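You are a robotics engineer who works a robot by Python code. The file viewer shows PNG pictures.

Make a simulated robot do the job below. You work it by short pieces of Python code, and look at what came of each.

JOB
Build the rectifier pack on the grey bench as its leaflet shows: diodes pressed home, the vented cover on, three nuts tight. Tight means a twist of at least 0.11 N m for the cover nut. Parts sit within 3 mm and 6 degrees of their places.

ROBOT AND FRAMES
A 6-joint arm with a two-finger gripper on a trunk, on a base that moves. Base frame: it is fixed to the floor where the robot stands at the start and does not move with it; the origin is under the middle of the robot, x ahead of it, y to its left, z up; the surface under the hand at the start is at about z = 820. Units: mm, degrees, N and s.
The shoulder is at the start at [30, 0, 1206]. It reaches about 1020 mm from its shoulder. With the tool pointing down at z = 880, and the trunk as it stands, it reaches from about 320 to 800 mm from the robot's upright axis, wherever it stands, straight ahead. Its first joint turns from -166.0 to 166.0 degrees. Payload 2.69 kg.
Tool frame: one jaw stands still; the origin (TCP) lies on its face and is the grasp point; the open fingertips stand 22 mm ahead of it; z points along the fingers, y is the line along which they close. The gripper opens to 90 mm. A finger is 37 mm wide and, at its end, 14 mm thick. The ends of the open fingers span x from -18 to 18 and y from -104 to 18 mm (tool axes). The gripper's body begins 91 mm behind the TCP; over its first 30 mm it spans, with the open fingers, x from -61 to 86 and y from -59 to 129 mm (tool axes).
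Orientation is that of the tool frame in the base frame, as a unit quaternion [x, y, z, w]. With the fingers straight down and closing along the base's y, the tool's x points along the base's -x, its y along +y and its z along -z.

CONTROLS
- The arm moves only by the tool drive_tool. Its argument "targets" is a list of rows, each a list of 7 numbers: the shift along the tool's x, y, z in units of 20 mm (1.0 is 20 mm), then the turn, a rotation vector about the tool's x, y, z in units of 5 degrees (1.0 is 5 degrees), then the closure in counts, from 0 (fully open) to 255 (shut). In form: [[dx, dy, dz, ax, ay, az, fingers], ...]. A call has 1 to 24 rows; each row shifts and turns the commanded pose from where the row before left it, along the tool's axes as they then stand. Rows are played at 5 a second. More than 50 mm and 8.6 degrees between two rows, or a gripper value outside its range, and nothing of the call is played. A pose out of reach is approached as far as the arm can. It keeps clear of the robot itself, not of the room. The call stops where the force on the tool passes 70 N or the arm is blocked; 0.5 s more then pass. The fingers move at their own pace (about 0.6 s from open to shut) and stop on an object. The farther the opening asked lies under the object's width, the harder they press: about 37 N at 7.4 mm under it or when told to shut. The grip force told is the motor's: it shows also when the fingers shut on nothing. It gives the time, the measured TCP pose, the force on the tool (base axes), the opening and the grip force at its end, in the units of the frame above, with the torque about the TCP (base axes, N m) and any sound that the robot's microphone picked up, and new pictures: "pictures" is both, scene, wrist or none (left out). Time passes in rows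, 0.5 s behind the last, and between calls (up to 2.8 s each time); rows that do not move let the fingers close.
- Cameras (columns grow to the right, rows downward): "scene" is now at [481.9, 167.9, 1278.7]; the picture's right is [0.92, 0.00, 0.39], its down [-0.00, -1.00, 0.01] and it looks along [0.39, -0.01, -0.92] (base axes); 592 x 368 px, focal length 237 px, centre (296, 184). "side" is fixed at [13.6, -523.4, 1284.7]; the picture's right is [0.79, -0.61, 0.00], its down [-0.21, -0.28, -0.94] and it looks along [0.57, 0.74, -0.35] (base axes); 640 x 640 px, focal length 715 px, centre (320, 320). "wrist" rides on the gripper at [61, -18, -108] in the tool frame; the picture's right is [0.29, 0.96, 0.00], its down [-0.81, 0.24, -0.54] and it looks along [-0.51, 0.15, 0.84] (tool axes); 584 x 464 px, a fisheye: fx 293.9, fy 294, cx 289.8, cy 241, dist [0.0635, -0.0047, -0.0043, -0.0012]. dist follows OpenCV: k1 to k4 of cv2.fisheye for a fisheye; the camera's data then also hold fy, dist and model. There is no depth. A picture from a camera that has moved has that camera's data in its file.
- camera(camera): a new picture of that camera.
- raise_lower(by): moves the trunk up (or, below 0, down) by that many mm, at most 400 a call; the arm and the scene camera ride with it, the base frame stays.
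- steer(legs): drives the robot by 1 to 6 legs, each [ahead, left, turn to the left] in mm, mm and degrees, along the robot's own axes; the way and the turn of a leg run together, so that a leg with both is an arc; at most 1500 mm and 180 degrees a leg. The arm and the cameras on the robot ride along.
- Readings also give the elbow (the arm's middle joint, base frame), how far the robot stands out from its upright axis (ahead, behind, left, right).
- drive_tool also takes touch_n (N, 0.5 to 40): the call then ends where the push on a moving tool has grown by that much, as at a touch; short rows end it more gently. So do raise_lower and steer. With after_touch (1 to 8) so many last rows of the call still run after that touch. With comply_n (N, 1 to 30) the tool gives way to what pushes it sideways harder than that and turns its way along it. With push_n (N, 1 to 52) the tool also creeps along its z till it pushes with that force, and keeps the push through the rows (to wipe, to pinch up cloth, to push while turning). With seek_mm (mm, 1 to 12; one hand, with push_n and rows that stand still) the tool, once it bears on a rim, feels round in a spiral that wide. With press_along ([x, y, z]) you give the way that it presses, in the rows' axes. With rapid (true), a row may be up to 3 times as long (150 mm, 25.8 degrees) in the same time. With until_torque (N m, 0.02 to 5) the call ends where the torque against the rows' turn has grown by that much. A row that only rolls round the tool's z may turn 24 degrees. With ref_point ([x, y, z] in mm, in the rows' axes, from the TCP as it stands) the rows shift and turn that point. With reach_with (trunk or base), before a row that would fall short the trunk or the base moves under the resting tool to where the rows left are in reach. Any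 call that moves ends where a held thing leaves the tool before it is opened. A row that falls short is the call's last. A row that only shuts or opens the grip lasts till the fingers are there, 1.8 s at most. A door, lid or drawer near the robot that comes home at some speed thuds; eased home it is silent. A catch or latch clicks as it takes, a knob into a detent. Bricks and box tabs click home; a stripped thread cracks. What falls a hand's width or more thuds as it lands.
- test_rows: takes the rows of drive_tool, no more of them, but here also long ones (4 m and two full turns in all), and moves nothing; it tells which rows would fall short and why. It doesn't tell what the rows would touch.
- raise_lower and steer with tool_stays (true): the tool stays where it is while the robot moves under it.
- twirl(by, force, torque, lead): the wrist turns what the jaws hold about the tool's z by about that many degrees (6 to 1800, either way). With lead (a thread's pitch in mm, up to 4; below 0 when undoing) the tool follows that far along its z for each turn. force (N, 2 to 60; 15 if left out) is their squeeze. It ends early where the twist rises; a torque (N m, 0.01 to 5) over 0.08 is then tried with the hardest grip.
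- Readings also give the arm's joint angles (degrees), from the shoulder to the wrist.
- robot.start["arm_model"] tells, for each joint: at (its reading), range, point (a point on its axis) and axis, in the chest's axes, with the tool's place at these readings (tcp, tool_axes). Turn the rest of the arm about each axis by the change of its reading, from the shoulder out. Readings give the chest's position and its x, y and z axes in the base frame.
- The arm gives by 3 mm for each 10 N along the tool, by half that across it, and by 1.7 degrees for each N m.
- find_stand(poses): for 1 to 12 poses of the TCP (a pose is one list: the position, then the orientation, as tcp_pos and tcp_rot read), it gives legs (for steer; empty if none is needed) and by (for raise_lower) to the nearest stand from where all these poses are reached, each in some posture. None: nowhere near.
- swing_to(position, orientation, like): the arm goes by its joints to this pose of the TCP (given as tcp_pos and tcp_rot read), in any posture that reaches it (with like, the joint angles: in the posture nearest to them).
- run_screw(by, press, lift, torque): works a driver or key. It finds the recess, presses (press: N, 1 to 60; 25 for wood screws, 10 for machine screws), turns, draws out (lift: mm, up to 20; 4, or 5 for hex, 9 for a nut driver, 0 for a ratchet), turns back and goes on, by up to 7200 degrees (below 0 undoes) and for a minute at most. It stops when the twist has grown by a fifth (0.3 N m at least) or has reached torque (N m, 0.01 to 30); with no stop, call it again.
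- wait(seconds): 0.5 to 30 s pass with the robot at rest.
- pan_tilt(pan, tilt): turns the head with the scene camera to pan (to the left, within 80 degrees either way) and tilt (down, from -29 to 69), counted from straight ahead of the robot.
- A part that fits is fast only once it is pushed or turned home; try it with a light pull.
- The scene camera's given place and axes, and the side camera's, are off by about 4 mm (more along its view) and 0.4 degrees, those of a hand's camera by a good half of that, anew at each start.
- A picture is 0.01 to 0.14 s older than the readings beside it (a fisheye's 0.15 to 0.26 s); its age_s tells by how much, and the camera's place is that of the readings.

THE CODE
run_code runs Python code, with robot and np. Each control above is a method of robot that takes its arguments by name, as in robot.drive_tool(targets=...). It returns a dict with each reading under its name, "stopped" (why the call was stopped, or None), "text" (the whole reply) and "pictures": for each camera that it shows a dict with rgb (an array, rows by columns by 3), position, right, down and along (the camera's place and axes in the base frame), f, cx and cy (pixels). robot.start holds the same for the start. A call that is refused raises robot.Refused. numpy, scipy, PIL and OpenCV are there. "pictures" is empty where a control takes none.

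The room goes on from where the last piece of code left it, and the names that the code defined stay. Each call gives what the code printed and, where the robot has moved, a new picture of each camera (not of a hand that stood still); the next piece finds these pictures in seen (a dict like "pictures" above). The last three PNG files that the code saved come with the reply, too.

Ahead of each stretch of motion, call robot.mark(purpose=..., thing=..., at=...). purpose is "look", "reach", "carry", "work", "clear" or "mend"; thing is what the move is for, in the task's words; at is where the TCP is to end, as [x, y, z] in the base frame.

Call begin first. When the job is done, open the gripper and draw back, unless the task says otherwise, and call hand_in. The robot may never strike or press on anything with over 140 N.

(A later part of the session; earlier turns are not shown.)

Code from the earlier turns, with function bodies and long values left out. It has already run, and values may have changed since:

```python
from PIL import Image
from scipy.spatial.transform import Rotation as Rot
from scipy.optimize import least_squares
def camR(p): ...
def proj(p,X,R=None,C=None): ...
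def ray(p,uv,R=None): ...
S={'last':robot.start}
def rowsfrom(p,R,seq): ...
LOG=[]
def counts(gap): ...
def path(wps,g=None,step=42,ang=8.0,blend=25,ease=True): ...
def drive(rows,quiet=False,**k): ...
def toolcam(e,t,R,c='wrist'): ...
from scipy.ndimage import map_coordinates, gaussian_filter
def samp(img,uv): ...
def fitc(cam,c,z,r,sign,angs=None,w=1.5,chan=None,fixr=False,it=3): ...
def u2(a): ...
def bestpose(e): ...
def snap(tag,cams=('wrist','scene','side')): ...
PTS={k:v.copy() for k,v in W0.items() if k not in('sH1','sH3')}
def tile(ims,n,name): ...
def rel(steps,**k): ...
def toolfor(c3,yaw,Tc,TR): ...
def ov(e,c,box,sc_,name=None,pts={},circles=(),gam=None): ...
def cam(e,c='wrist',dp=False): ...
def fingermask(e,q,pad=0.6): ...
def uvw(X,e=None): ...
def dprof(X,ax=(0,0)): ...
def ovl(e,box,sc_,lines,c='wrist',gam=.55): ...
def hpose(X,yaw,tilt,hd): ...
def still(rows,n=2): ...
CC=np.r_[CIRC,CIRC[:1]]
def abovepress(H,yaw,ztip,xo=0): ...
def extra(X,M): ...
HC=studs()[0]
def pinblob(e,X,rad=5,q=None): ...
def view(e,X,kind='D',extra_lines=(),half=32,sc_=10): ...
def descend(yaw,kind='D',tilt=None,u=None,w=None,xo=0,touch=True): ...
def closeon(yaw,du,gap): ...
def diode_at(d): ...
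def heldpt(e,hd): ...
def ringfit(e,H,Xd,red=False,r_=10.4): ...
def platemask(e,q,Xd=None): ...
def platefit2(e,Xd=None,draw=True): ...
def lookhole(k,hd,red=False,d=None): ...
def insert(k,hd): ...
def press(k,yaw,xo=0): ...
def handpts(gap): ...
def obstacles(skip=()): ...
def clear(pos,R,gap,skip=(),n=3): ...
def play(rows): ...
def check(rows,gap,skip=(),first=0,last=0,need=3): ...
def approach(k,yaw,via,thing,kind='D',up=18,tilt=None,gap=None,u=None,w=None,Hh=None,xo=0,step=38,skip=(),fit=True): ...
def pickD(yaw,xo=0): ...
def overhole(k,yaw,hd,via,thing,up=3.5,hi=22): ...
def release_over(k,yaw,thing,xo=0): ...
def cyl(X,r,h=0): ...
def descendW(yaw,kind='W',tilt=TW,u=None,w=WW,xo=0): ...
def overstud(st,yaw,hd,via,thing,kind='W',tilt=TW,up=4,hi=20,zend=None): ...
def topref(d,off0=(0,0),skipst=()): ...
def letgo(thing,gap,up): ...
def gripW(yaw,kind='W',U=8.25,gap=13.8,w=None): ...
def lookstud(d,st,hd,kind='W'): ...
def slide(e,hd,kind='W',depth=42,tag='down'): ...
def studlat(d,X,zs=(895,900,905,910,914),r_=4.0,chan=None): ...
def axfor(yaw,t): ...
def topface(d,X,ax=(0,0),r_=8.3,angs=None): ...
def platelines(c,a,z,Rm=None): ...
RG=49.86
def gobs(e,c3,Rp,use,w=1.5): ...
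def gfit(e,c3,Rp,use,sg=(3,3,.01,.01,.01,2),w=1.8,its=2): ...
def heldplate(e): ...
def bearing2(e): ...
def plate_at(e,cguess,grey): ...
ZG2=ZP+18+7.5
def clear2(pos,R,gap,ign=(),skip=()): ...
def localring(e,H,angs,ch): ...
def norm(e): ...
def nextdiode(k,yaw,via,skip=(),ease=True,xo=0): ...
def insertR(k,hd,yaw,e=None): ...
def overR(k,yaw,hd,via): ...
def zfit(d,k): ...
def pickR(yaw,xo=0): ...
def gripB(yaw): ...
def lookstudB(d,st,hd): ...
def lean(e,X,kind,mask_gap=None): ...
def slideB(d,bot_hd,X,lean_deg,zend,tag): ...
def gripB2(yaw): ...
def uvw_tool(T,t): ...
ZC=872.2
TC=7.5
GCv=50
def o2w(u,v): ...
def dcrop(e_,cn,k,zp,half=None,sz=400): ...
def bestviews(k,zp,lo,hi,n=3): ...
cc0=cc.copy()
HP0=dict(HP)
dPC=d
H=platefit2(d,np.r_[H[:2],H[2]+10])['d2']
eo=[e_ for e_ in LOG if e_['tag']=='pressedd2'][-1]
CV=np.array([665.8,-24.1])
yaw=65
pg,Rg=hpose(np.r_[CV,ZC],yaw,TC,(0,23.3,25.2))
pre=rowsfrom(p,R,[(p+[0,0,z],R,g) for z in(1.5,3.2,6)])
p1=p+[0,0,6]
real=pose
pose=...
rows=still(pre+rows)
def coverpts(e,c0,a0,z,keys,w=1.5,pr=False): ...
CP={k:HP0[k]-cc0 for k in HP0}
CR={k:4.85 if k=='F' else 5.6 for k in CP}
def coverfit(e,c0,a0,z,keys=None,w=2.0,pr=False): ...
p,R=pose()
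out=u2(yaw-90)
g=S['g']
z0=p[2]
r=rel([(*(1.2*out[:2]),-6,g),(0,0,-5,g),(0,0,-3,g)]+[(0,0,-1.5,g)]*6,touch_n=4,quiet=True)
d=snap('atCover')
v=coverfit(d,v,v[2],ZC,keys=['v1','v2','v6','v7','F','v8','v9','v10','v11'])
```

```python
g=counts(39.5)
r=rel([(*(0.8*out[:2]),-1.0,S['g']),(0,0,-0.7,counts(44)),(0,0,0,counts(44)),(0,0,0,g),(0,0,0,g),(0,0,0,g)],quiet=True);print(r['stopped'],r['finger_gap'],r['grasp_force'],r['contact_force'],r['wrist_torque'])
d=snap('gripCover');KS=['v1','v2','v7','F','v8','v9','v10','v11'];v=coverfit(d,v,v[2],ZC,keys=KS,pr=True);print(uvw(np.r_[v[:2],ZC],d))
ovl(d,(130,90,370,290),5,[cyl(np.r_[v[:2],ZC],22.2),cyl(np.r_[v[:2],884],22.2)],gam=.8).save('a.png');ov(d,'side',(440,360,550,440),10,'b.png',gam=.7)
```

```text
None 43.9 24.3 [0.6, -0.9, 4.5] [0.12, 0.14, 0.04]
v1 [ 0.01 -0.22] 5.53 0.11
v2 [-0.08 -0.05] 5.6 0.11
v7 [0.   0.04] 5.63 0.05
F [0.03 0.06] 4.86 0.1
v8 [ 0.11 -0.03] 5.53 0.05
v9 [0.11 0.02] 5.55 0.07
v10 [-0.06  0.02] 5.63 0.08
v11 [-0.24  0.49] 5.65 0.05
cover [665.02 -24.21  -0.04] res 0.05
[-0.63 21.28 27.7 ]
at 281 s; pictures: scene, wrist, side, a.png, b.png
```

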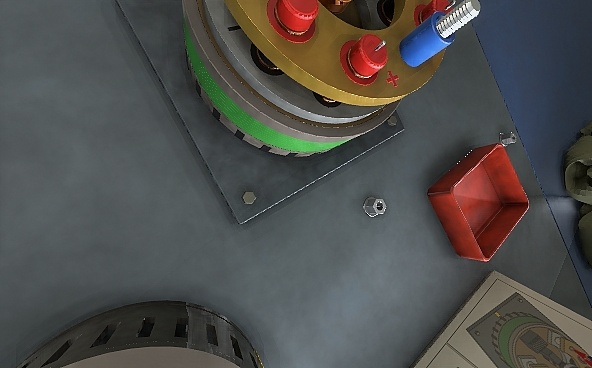

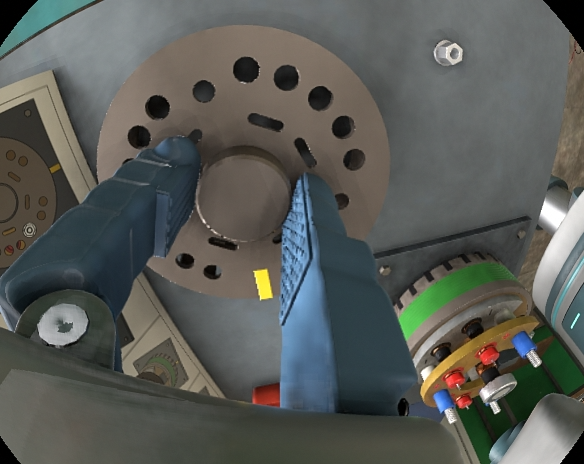

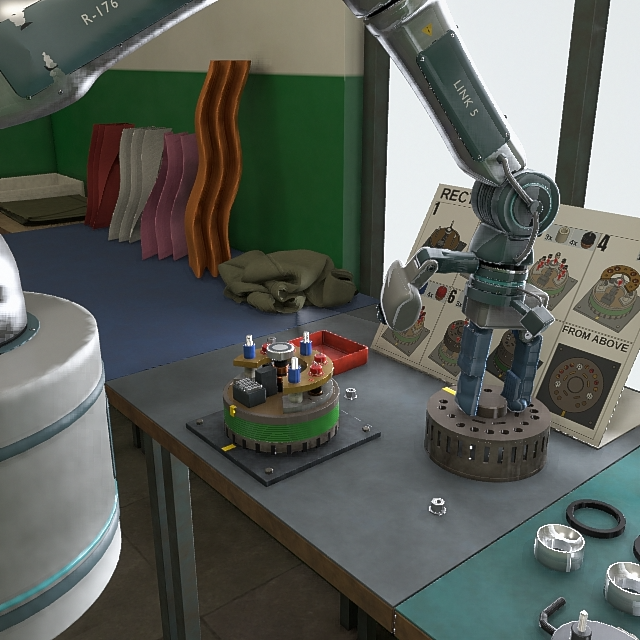

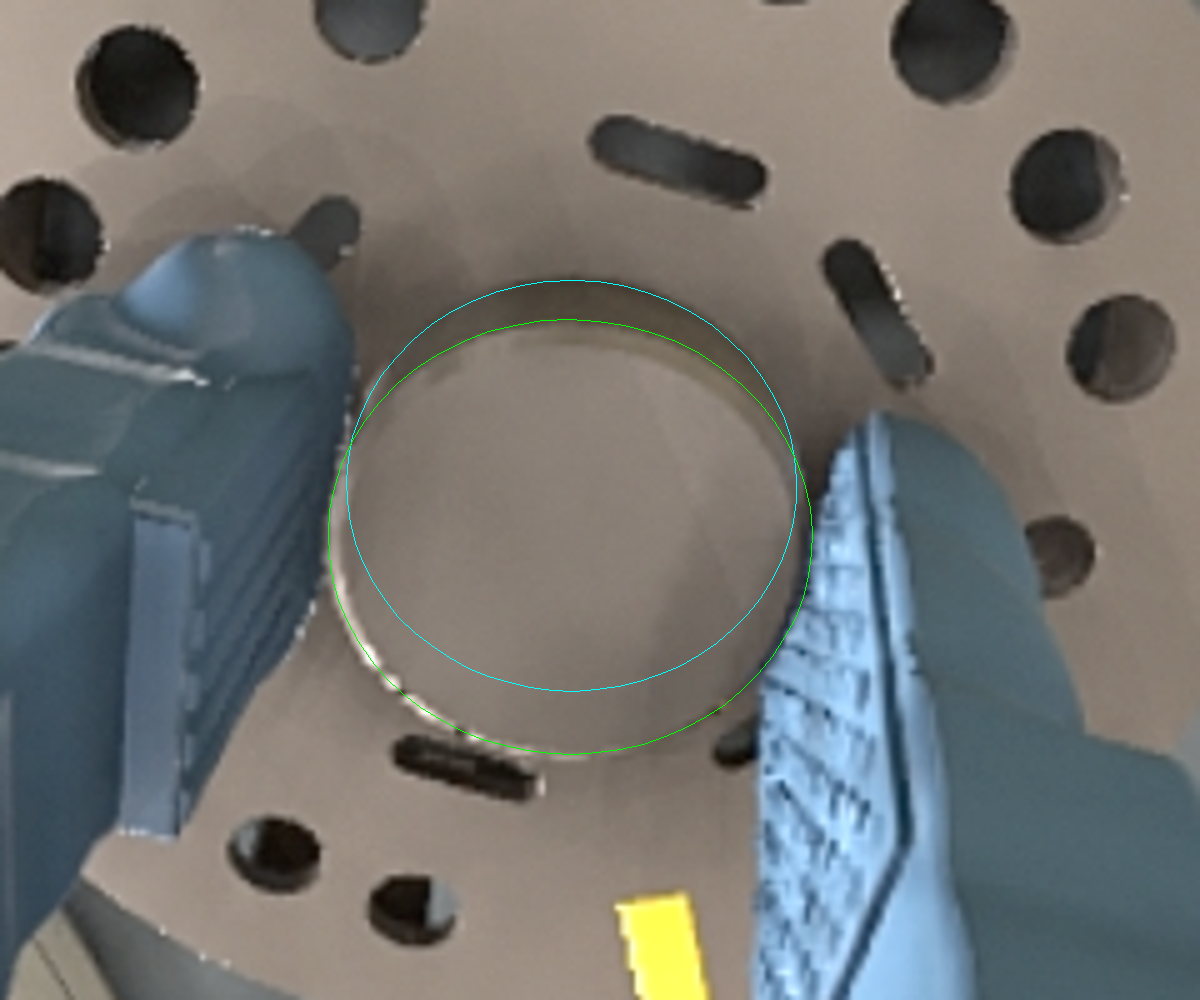

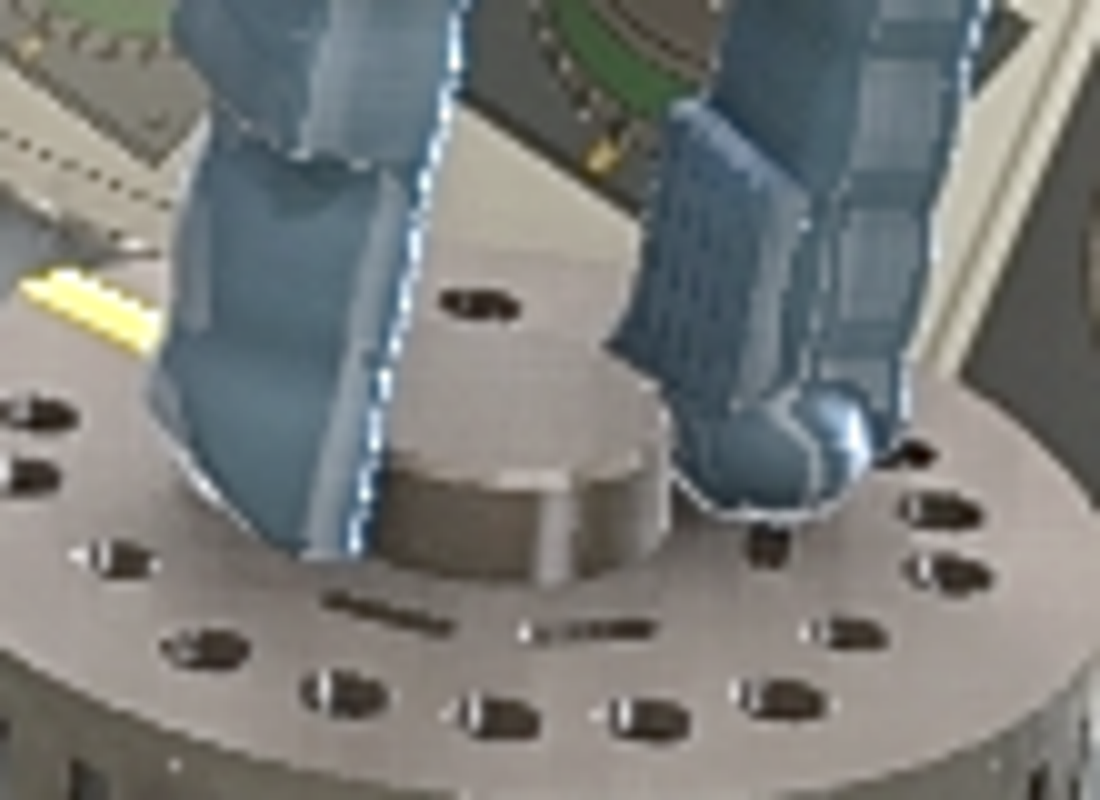

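```python
p_,R_=bestpose(d);Tc=R_.inv().apply(np.r_[v[:2],ZC]-p_);TR=R_.inv()*Rot.from_euler('z',v[2],degrees=True);dG=d
def cobs(e,Tc,TR,keys,w=1.5):
    p_,R_=bestpose(e);c3=p_+R_.apply(Tc);Rp=R_*TR;q=cam(e);q=toolcam(e,Rp.inv().apply(np.array(q['position'])-c3),Rp.inv()*Rot.from_matrix(camR(q)),'wrist')
    return {k:proj(q,np.r_[fitc(q,CP[k],0,CR[k],1,np.arange(0,360,8),w=w)[0],0])[0] for k in keys}
U0=cobs(d,Tc,TR,KS)
robot.mark(purpose='carry',thing='vented cover',at=[float(x) for x in toolfor((*HC,934),94.3,Tc,TR)[0]])
r=rel([(0,0,3,g),(0,0,3,g),(0,0,4,g),(0,0,5,g),(0,0,0,g),(0,0,0,g),(0,0,0,g)]);d=snap('liftCover')
U1=cobs(d,Tc,TR,KS);print({k:np.round(U1[k]-U0[k],1).tolist() for k in KS});print((bestpose(d)[1]*TR).as_rotvec(degrees=True))
ov(d,'side',(410,360,570,490),7,'b.png',gam=.7)
```

```text
{'stopped': None, 't': 282.4, 'tcp_pos': [647.0, -14.6, 913.6], 'tcp_rot': [-0.536, 0.842, 0.054, -0.033], 'contact_force': [-0.1, 0.1, -2.3], 'wrist_torque': [0.02, 0.08, -0.01], 'finger_gap': 43.9, 'grasp_force': 24.7, 'joint angles': [23.2, 51.4, 0.0, 91.6, 0.4, 43.9, -88.6]}
['mean force: [-0.08, -0.16, -3.21]', "joints allow a turn about the tool's z of: [260.0, -80.0]"]
{'v1': [-0.4, 0.1], 'v2': [-0.3, 0.0], 'v7': [0.3, -0.2], 'F': [0.2, -0.3], 'v8': [0.4, 0.1], 'v9': [0.3, 0.2], 'v10': [0.3, 0.2], 'v11': [0.2, 0.3]}
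[ 0.11  0.17 -0.1 ]
at 282 s; pictures: scene, wrist, side, b.png
```

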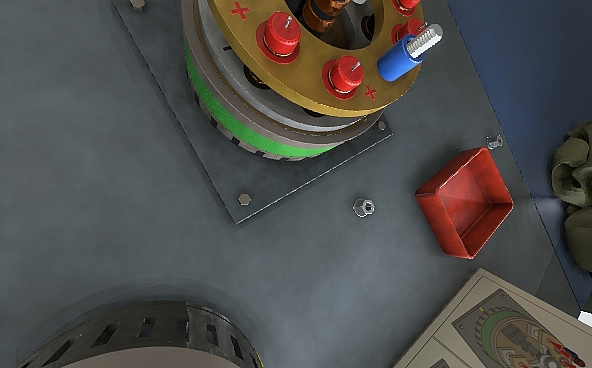

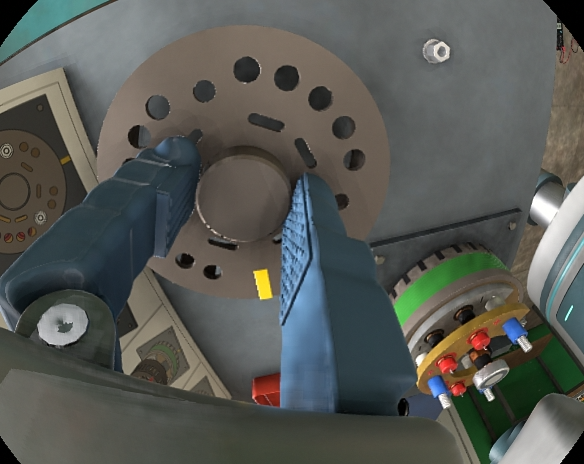

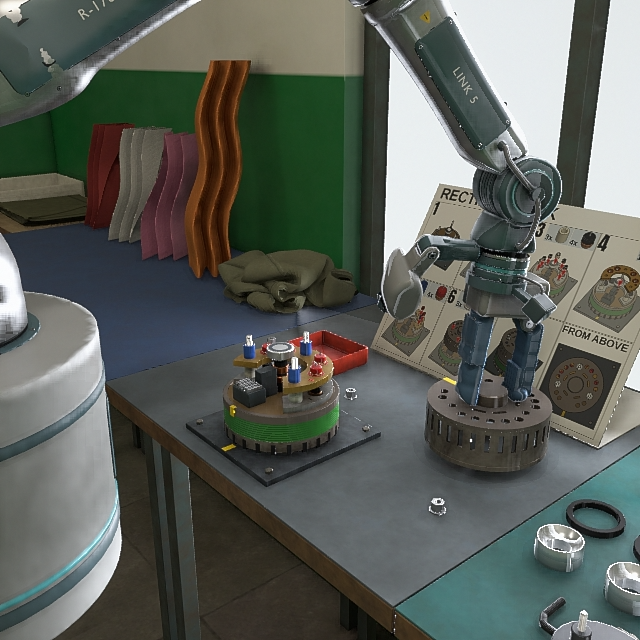

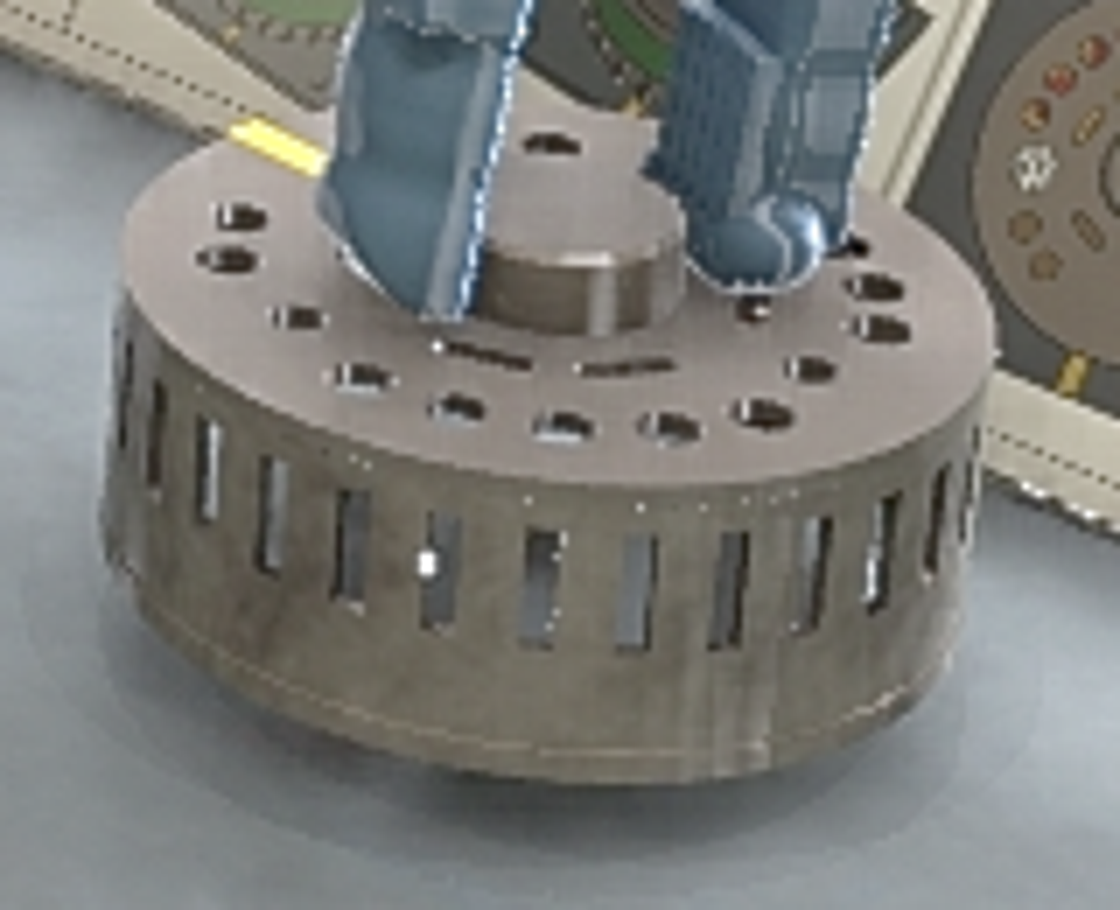

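```python
S['cover']=False
wps=[toolfor(c,a,Tc,TR) for c,a in [((655,-12,950),10),((606,42,1014),42),((HC[0]+14,HC[1]-14,1014),92),((HC[0],HC[1],1002),94.3),((HC[0],HC[1],973),94.3)]]
rows=still(path(wps,g,step=26,ang=6,blend=30));check(rows,44)
print([(np.round(p_+R_.apply(Tc)).astype(int).tolist(),round(float(np.linalg.norm((p_+R_.apply(Tc))[:2]-HC)))) for p_,R_ in play(rows)])
```

```text
rows 22 least clearance (35.7, 'SR', 19) every row is in reach
[([663, -21, 900], 257), ([659, -16, 925], 251), ([654, -11, 945], 244), ([647, -3, 961], 233), ([639, 7, 972], 220), ([630, 17, 984], 207), ([621, 26, 995], 194), ([611, 37, 1005], 180), ([601, 48, 1011], 164), ([590, 60, 1014], 148), ([579, 74, 1014], 131), ([567, 87, 1014], 113), ([555, 100, 1014], 95), ([543, 112, 1014], 78), ([531, 125, 1014], 60), ([519, 137, 1014], 43), ([506, 150, 1014], 25), ([492, 164, 1005], 6), ([488, 168, 983], 0), ([488, 168, 973], 0), ([488, 168, 973], 0), ([488, 168, 973], 0)]
at 282 s; pictures: scene, wrist, side
```

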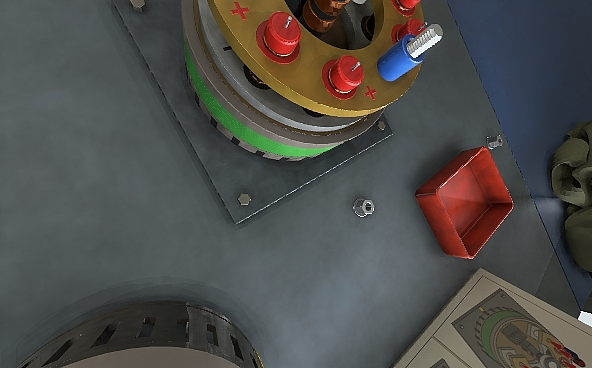

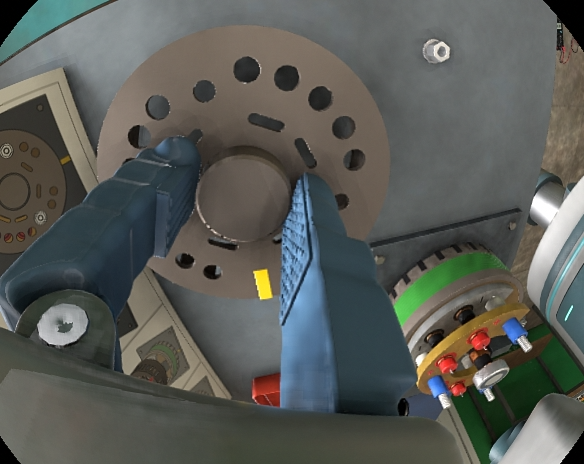

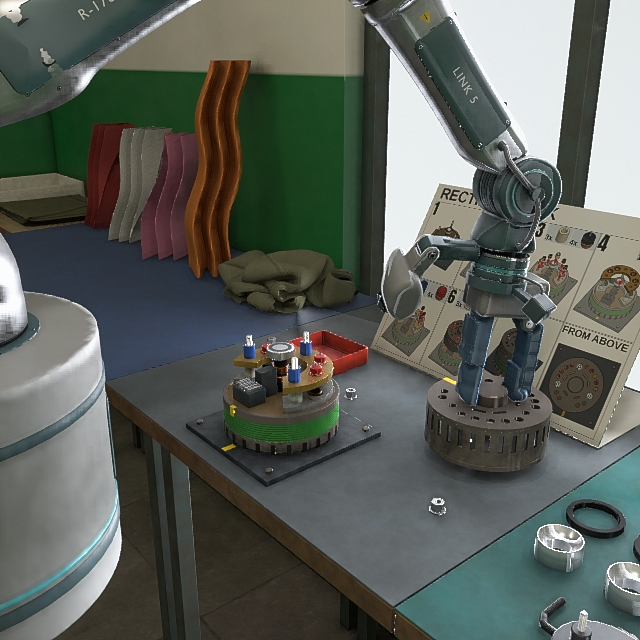

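```python
r=drive(rows,quiet=True);d=snap('coverOver');print(r['stopped'],r['finger_gap'],r['grasp_force'],r['contact_force'],r['joint angles'])
U1=cobs(d,Tc,TR,KS);print({k:np.round(U1[k]-U0[k],1).tolist() for k in KS})
p_,R_=bestpose(d);c3=p_+R_.apply(Tc);print(c3,(R_*TR).as_rotvec(degrees=True))
ovl(d,(205,290,365,450),7,[cyl(c3,75),cyl(c3,75,55),cyl(np.r_[HC,879],74.5)],c='side',gam=.7).save('b.png')
pts={k:PTS[k] for k in('bolt1','bolt2','bolt3','cornBR','cornBL','cornFR','N1','N2','N3','SF','SR','SL')}
ov(d,'wrist',(60,0,520,330),3,'a.png',pts,gam=.7);ov(d,'scene',(0,0,400,368),3,'c.png',pts,gam=.7)
```

```text
None 43.9 22.7 [-0.5, -0.8, -4.1] [5.4, 22.1, 0.0, 135.1, -15.8, 25.4, -150.0]
{'v1': [-1.9, -1.7], 'v2': [-1.5, -2.8], 'v7': [3.9, -4.2], 'F': [4.8, -3.2], 'v8': [5.4, -1.2], 'v9': [5.1, 0.3], 'v10': [4.2, 1.0], 'v11': [1.4, -2.7]}
[489.25 167.53 972.39] [ 0.03 -0.07 94.01]
at 287 s; pictures: scene, wrist, side, b.png, a.png, c.png
```

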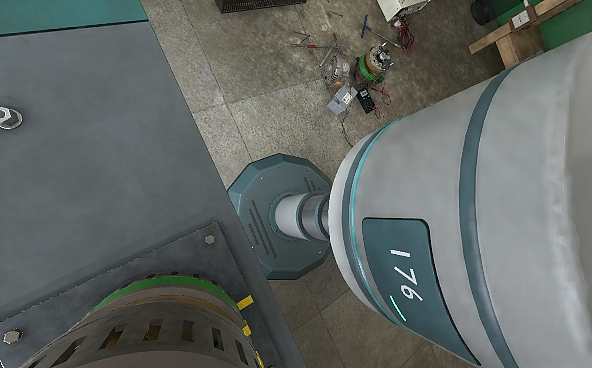

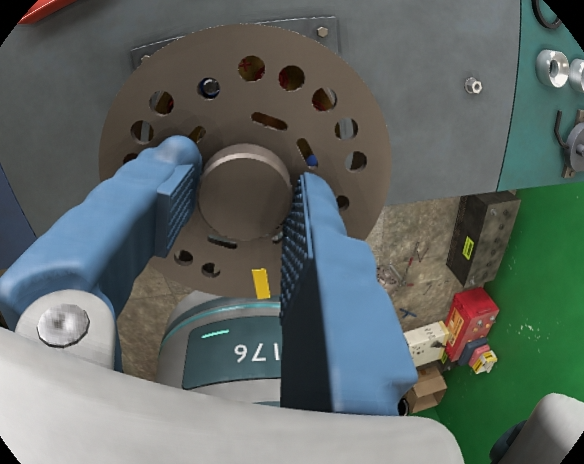

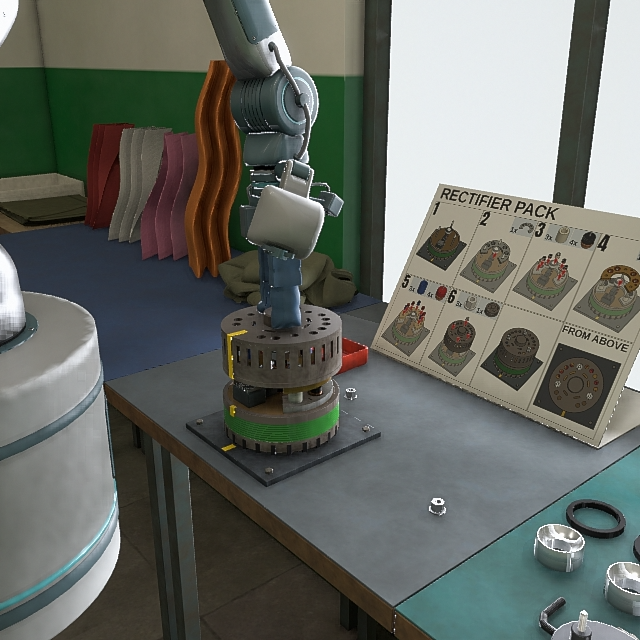

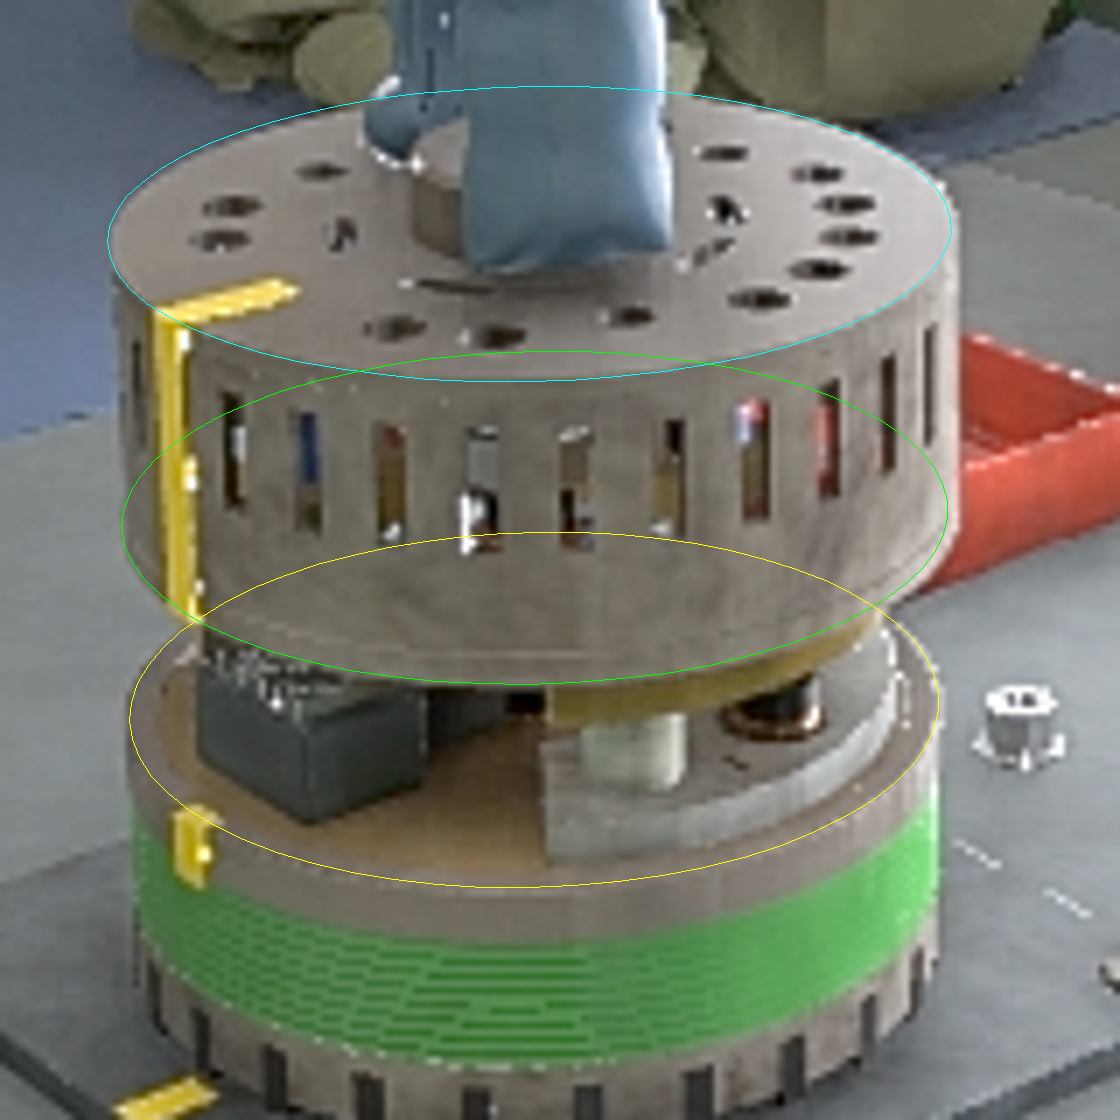

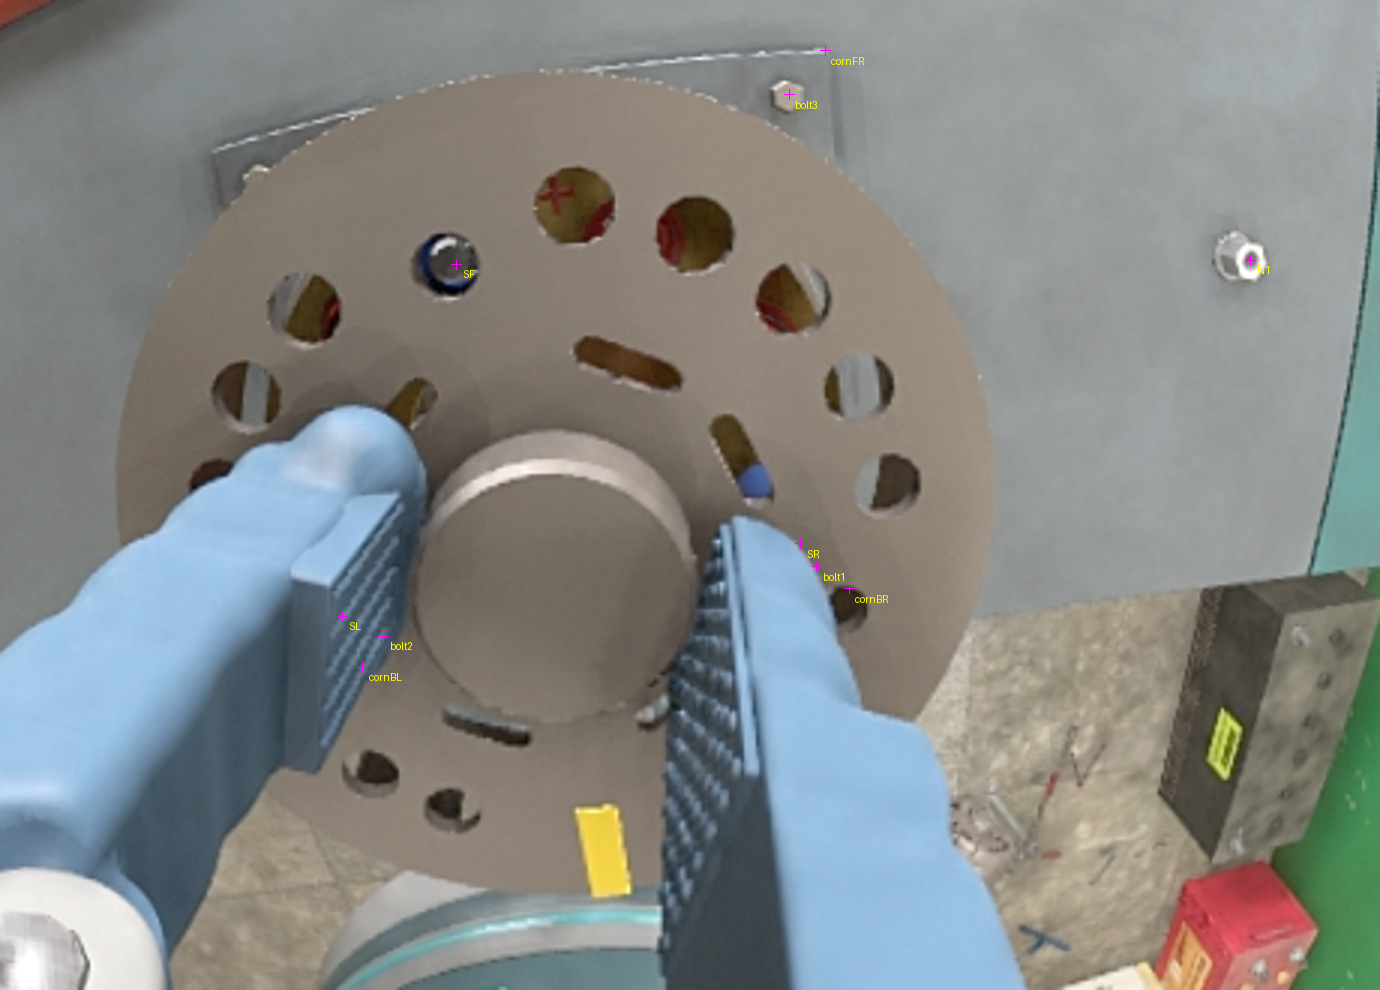

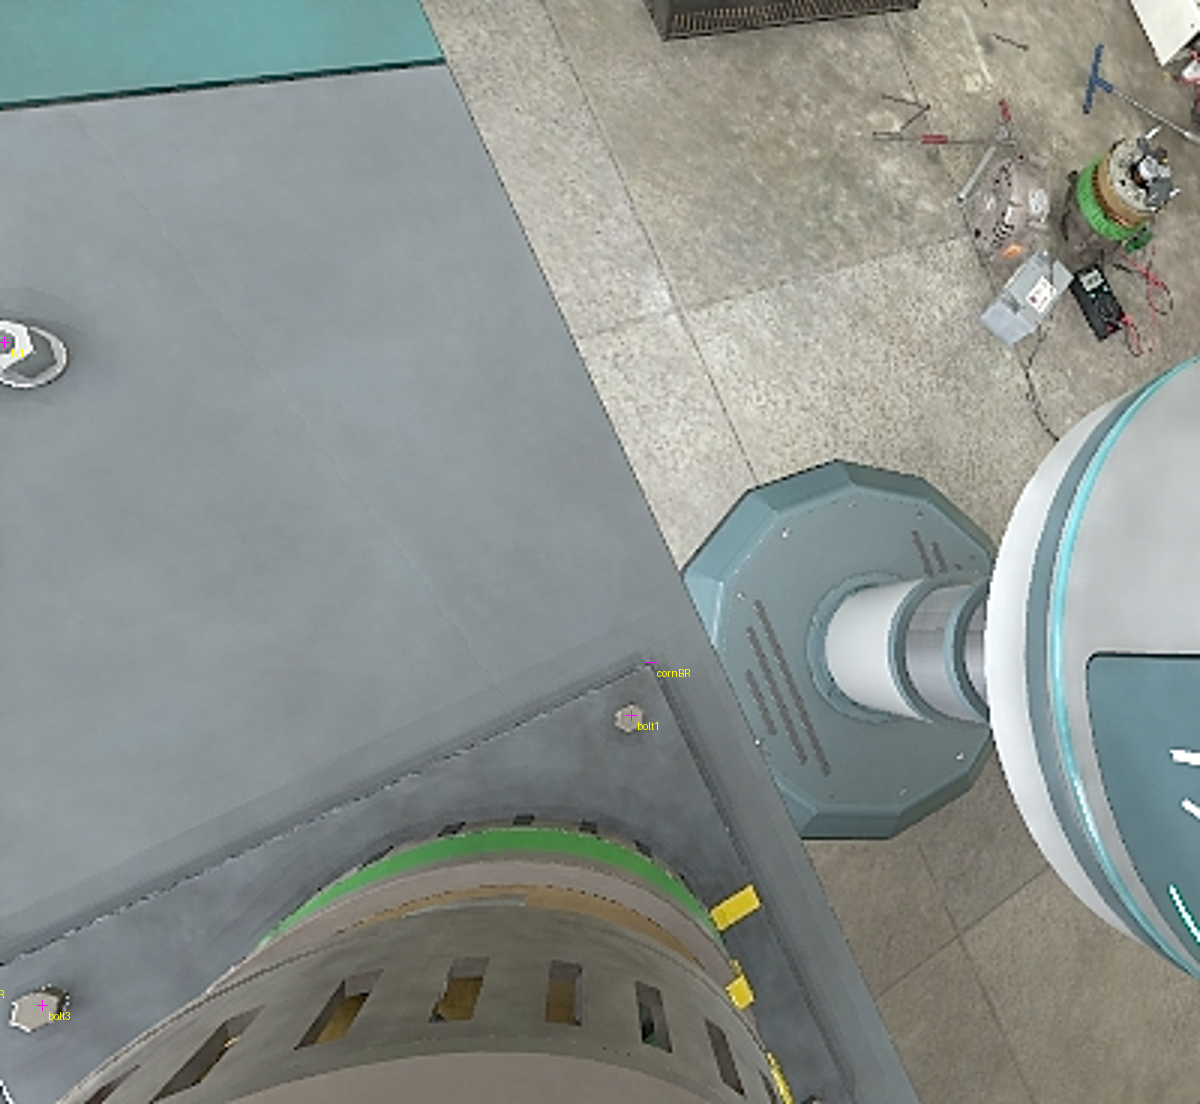

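```python
CP['R']=RG*u2(-81.4-118.0)[:2];CP['L']=RG*u2(-81.4+96.1)[:2];CR['R']=CR['L']=4.85
def coveredges(e,c3,Rp,keys,w=1.5,rim=True):
    q=cam(e);img=q['rgb'].astype(float);E=[];m=fingermask(e,q,2.5);ts=np.arange(-w,w+.01,.05)
    feats=[(k,CP[k],CR[k],np.arange(0,360,8)) for k in keys]+([('rim',np.zeros(2),75.25,np.arange(0,360,3))] if rim else [])
    for k,c,r_,A in feats:
        N=np.array([u2(a) for a in A]);P=np.r_[c,0]+(r_+ts[None,:,None])*N[:,None];U=proj(q,c3+Rp.apply(P.reshape(-1,3)));V=samp(img,U).reshape(len(A),len(ts),3)
        G=np.linalg.norm(np.gradient(gaussian_filter(V,(0,4,0),mode='nearest'),axis=1),axis=2);j=G.argmax(1);U=U.reshape(len(A),len(ts),2)[np.arange(len(A)),j];ui=U.astype(int)
        ok=(j>1)&(j<len(ts)-2)&(G.max(1)>0.4)&(m[np.clip(ui[:,1],0,463),np.clip(ui[:,0],0,583)]==0)&~((U[:,0]<200)&(U[:,1]>150)&(U[:,1]<270)&(k=='rim'))&~((U[:,0]>275)&(U[:,1]>235))
        for u in U[ok]:E.append((k,c,r_,ray(q,u)))
    return E,np.array(q['position'])
def cover6(e,c3,Rp,keys,sg=(3,3,1,1.5,1.5,4),ws=(3,1.5,1.0)):
    x=np.zeros(6);sg=np.array(sg,float)
    for w in ws:
        E,C=coveredges(e,c3+x[:3],Rot.from_rotvec(np.radians(x[3:]))*Rp,keys,w);D_=np.array([t[3] for t in E]);Cc=np.array([t[1] for t in E]);rr=np.array([t[2] for t in E])
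        def f(v):
            Rr=Rot.from_rotvec(np.radians(v[3:]))*Rp;o_=Rr.inv().apply(C-c3-v[:3]);dd=Rr.inv().apply(D_);P=o_[:2]+dd[:,:2]*(-o_[2]/dd[:,2])[:,None]
            return np.r_[np.linalg.norm(P-Cc,axis=1)-rr,0.3*v/sg]
        o=least_squares(f,x,loss='cauchy',f_scale=.2*w);x=o.x
    Rr=Rot.from_rotvec(np.radians(x[3:]))*Rp;ax=Rr.apply([0,0,1]);print('cover',c3+x[:3],'yaw',round(float(np.degrees(np.arctan2(*Rr.apply([1,0,0])[1::-1]))),2),'lean',np.degrees(ax[:2]),'n',len(E),'res',round(float(np.median(np.abs(o.fun))),2));return c3+x[:3],Rr
KS2=['v1','v2','v6','v7','F','v8','v9','v10','v11','v12']
for e_ in (dG,LOG[-2]):
    p_,R_=bestpose(e_);print(e_['tag'],p_+R_.apply(Tc));_=cover6(e_,p_+R_.apply(Tc),R_*TR,KS2,ws=(1.5,1))
p_,R_=bestpose(d);c3,Rp=cover6(d,p_+R_.apply(Tc)+0.8*u2(160+180),Rot.from_euler('z',-2.3,degrees=True)*R_*TR,KS2)
L=[c3+Rp.apply(np.r_[CP[k],0]+CR[k]*CC) for k in CP]+[c3+Rp.apply(75.25*CC)]
ovl(d,(90,15,400,310),4,L,gam=.7).save('a.png')
u=proj(cam(d),PTS['SF'])[0].astype(int);ovl(d,(u[0]-20,u[1]-20,u[0]+20,u[1]+20),16,[cyl(PTS['SF'],3),cyl(PTS['SF'],4,2)],gam=.6).save('b.png')
for k,s_ in(('F','SF'),('R','SR'),('L','SL')):print(k,PTS[s_]-(c3+Rp.apply([*CP[k],0])))
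```

```text
gripCover [665.02 -24.21 872.2 ]
cover [665.07 -24.15 871.96] yaw -0.04 lean [0.01 0.03] n 531 res 0.1
liftCover [665.43 -23.39 885.78]
cover [665.5  -23.3  885.55] yaw -0.25 lean [ 0.31 -0.2 ] n 530 res 0.1
cover [489.71 166.97 971.91] yaw 92.27 lean [0.3  0.53] n 528 res 0.15
F [ -2.11   2.24 -28.84]
R [  0.26   0.15 -29.71]
L [ -3.07   0.1  -28.89]
at 287 s; pictures: a.png, b.png
```

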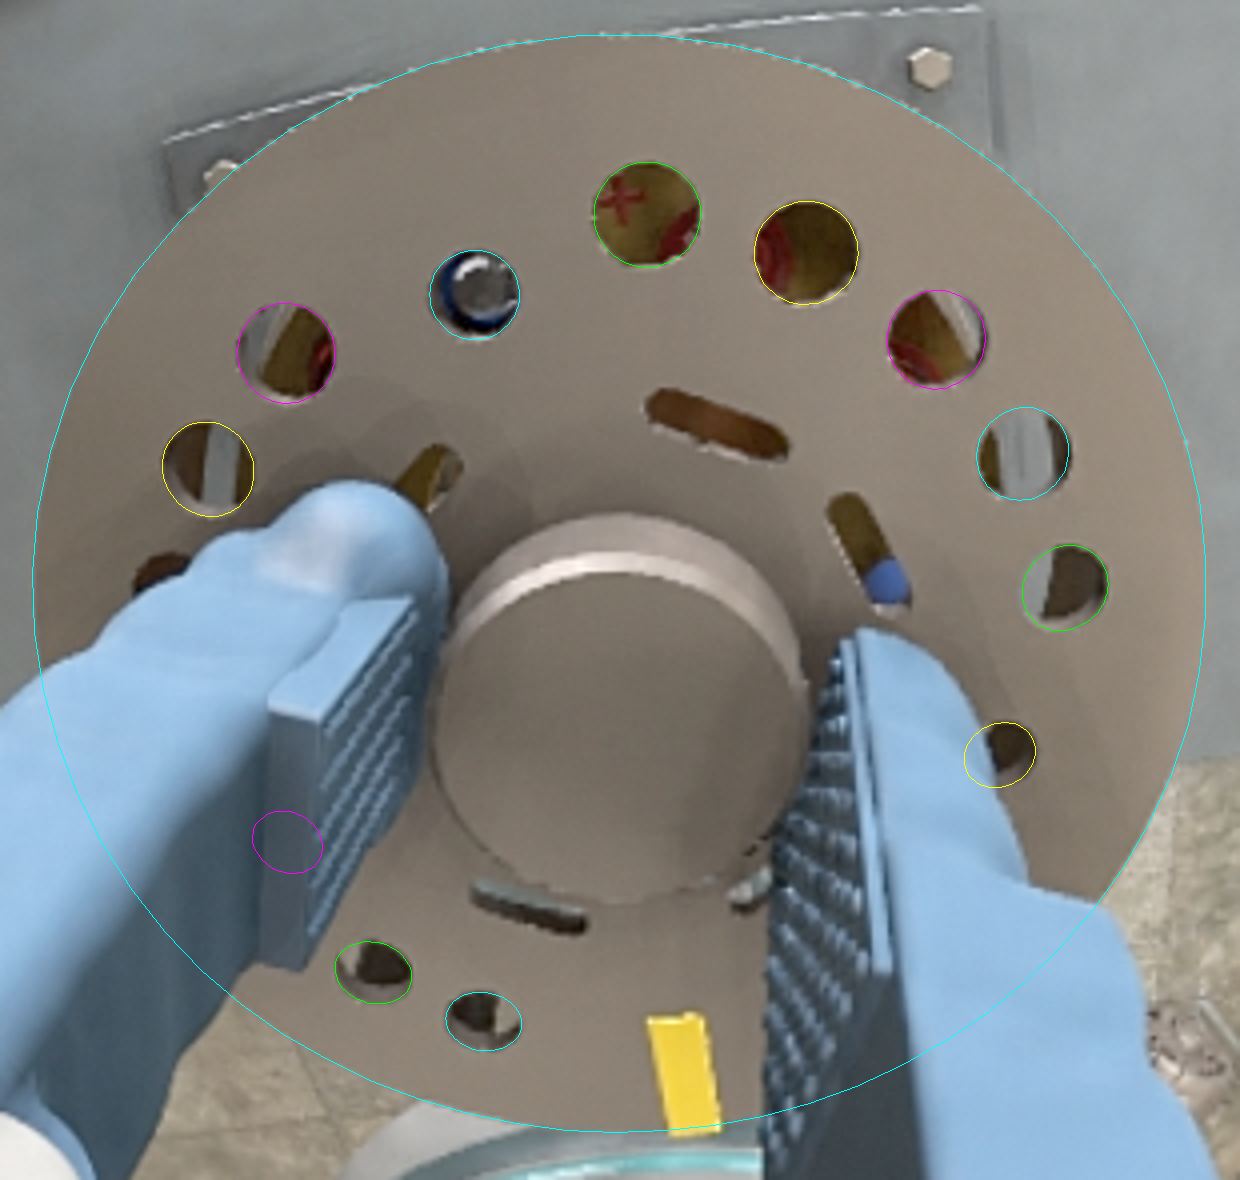

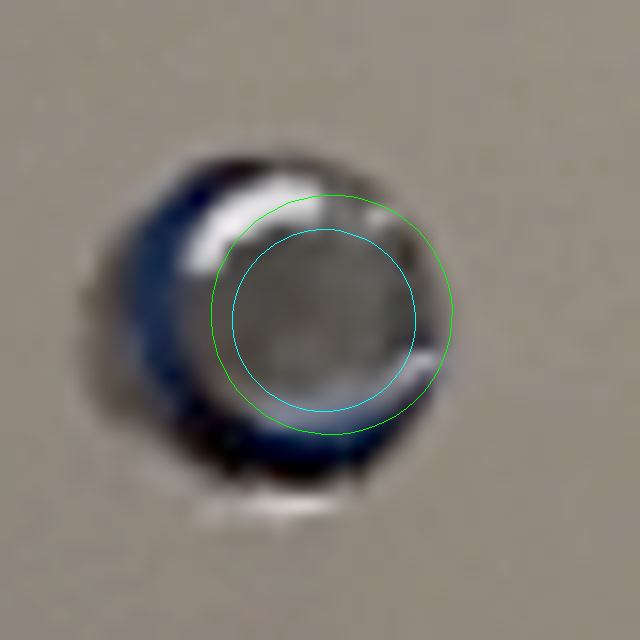

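```python
import inspect
print(CP,CR,KS2,c3,Rp.as_euler('xyz',degrees=True),g)
```

```text
{'v1': array([30.03, 47.45]), 'v2': array([43.39, 35.79]), 'v6': array([ 42.14, -37.18]), 'v7': array([ 29.48, -47.86]), 'F': array([  7.55, -49.66]), 'v8': array([-11.98, -54.98]), 'v9': array([-28.2 , -48.65]), 'v10': array([-41.66, -37.55]), 'v11': array([-51.08, -23.25]), 'v12': array([-56.05,  -5.71]), 'R': array([-47.03,  16.56]), 'L': array([48.23, 12.65])} {'v1': 5.6, 'v2': 5.6, 'v6': 5.6, 'v7': 5.6, 'F': 4.85, 'v8': 5.6, 'v9': 5.6, 'v10': 5.6, 'v11': 5.6, 'v12': 5.6, 'R': 4.85, 'L': 4.85} ['v1', 'v2', 'v6', 'v7', 'F', 'v8', 'v9', 'v10', 'v11', 'v12'] [489.71 166.97 971.91] [ 0.32  0.52 92.27] 143.08333333333334
at 287 s; pictures: none, as the robot has not moved
```

```python
print(d['tag'],S['last']['tcp_pos'],d['p'])
p_,R_=bestpose(d);Tc=R_.inv().apply(c3-p_);TR=R_.inv()*Rp;print(p_,Tc,TR.as_euler('xyz',degrees=True))
Image.fromarray(d['wrist']['rgb']).resize((1168,928),Image.BICUBIC).save('a.png')
Image.fromarray(d['scene']['rgb']).resize((1184,736),Image.BICUBIC).save('b.png')
Image.fromarray(d['side']['rgb']).resize((1280,1280),Image.BICUBIC).save('c.png')
print({k:PTS[k] for k in PTS if k in('SF','SR','SL')})
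```

```text
coverOver [482.4, 148.2, 999.9] [482.4 148.2 999.9]
[ 482.23  147.39 1000.06] [  0.03 -24.23  25.4 ] [ 177.52    5.89 -113.29]
{'SL': array([472.09, 214.76, 942.65]), 'SR': array([475.29, 119.47, 942.71]), 'SF': array([536.92, 178.72, 942.73])}
at 287 s; pictures: a.png, b.png, c.png
```

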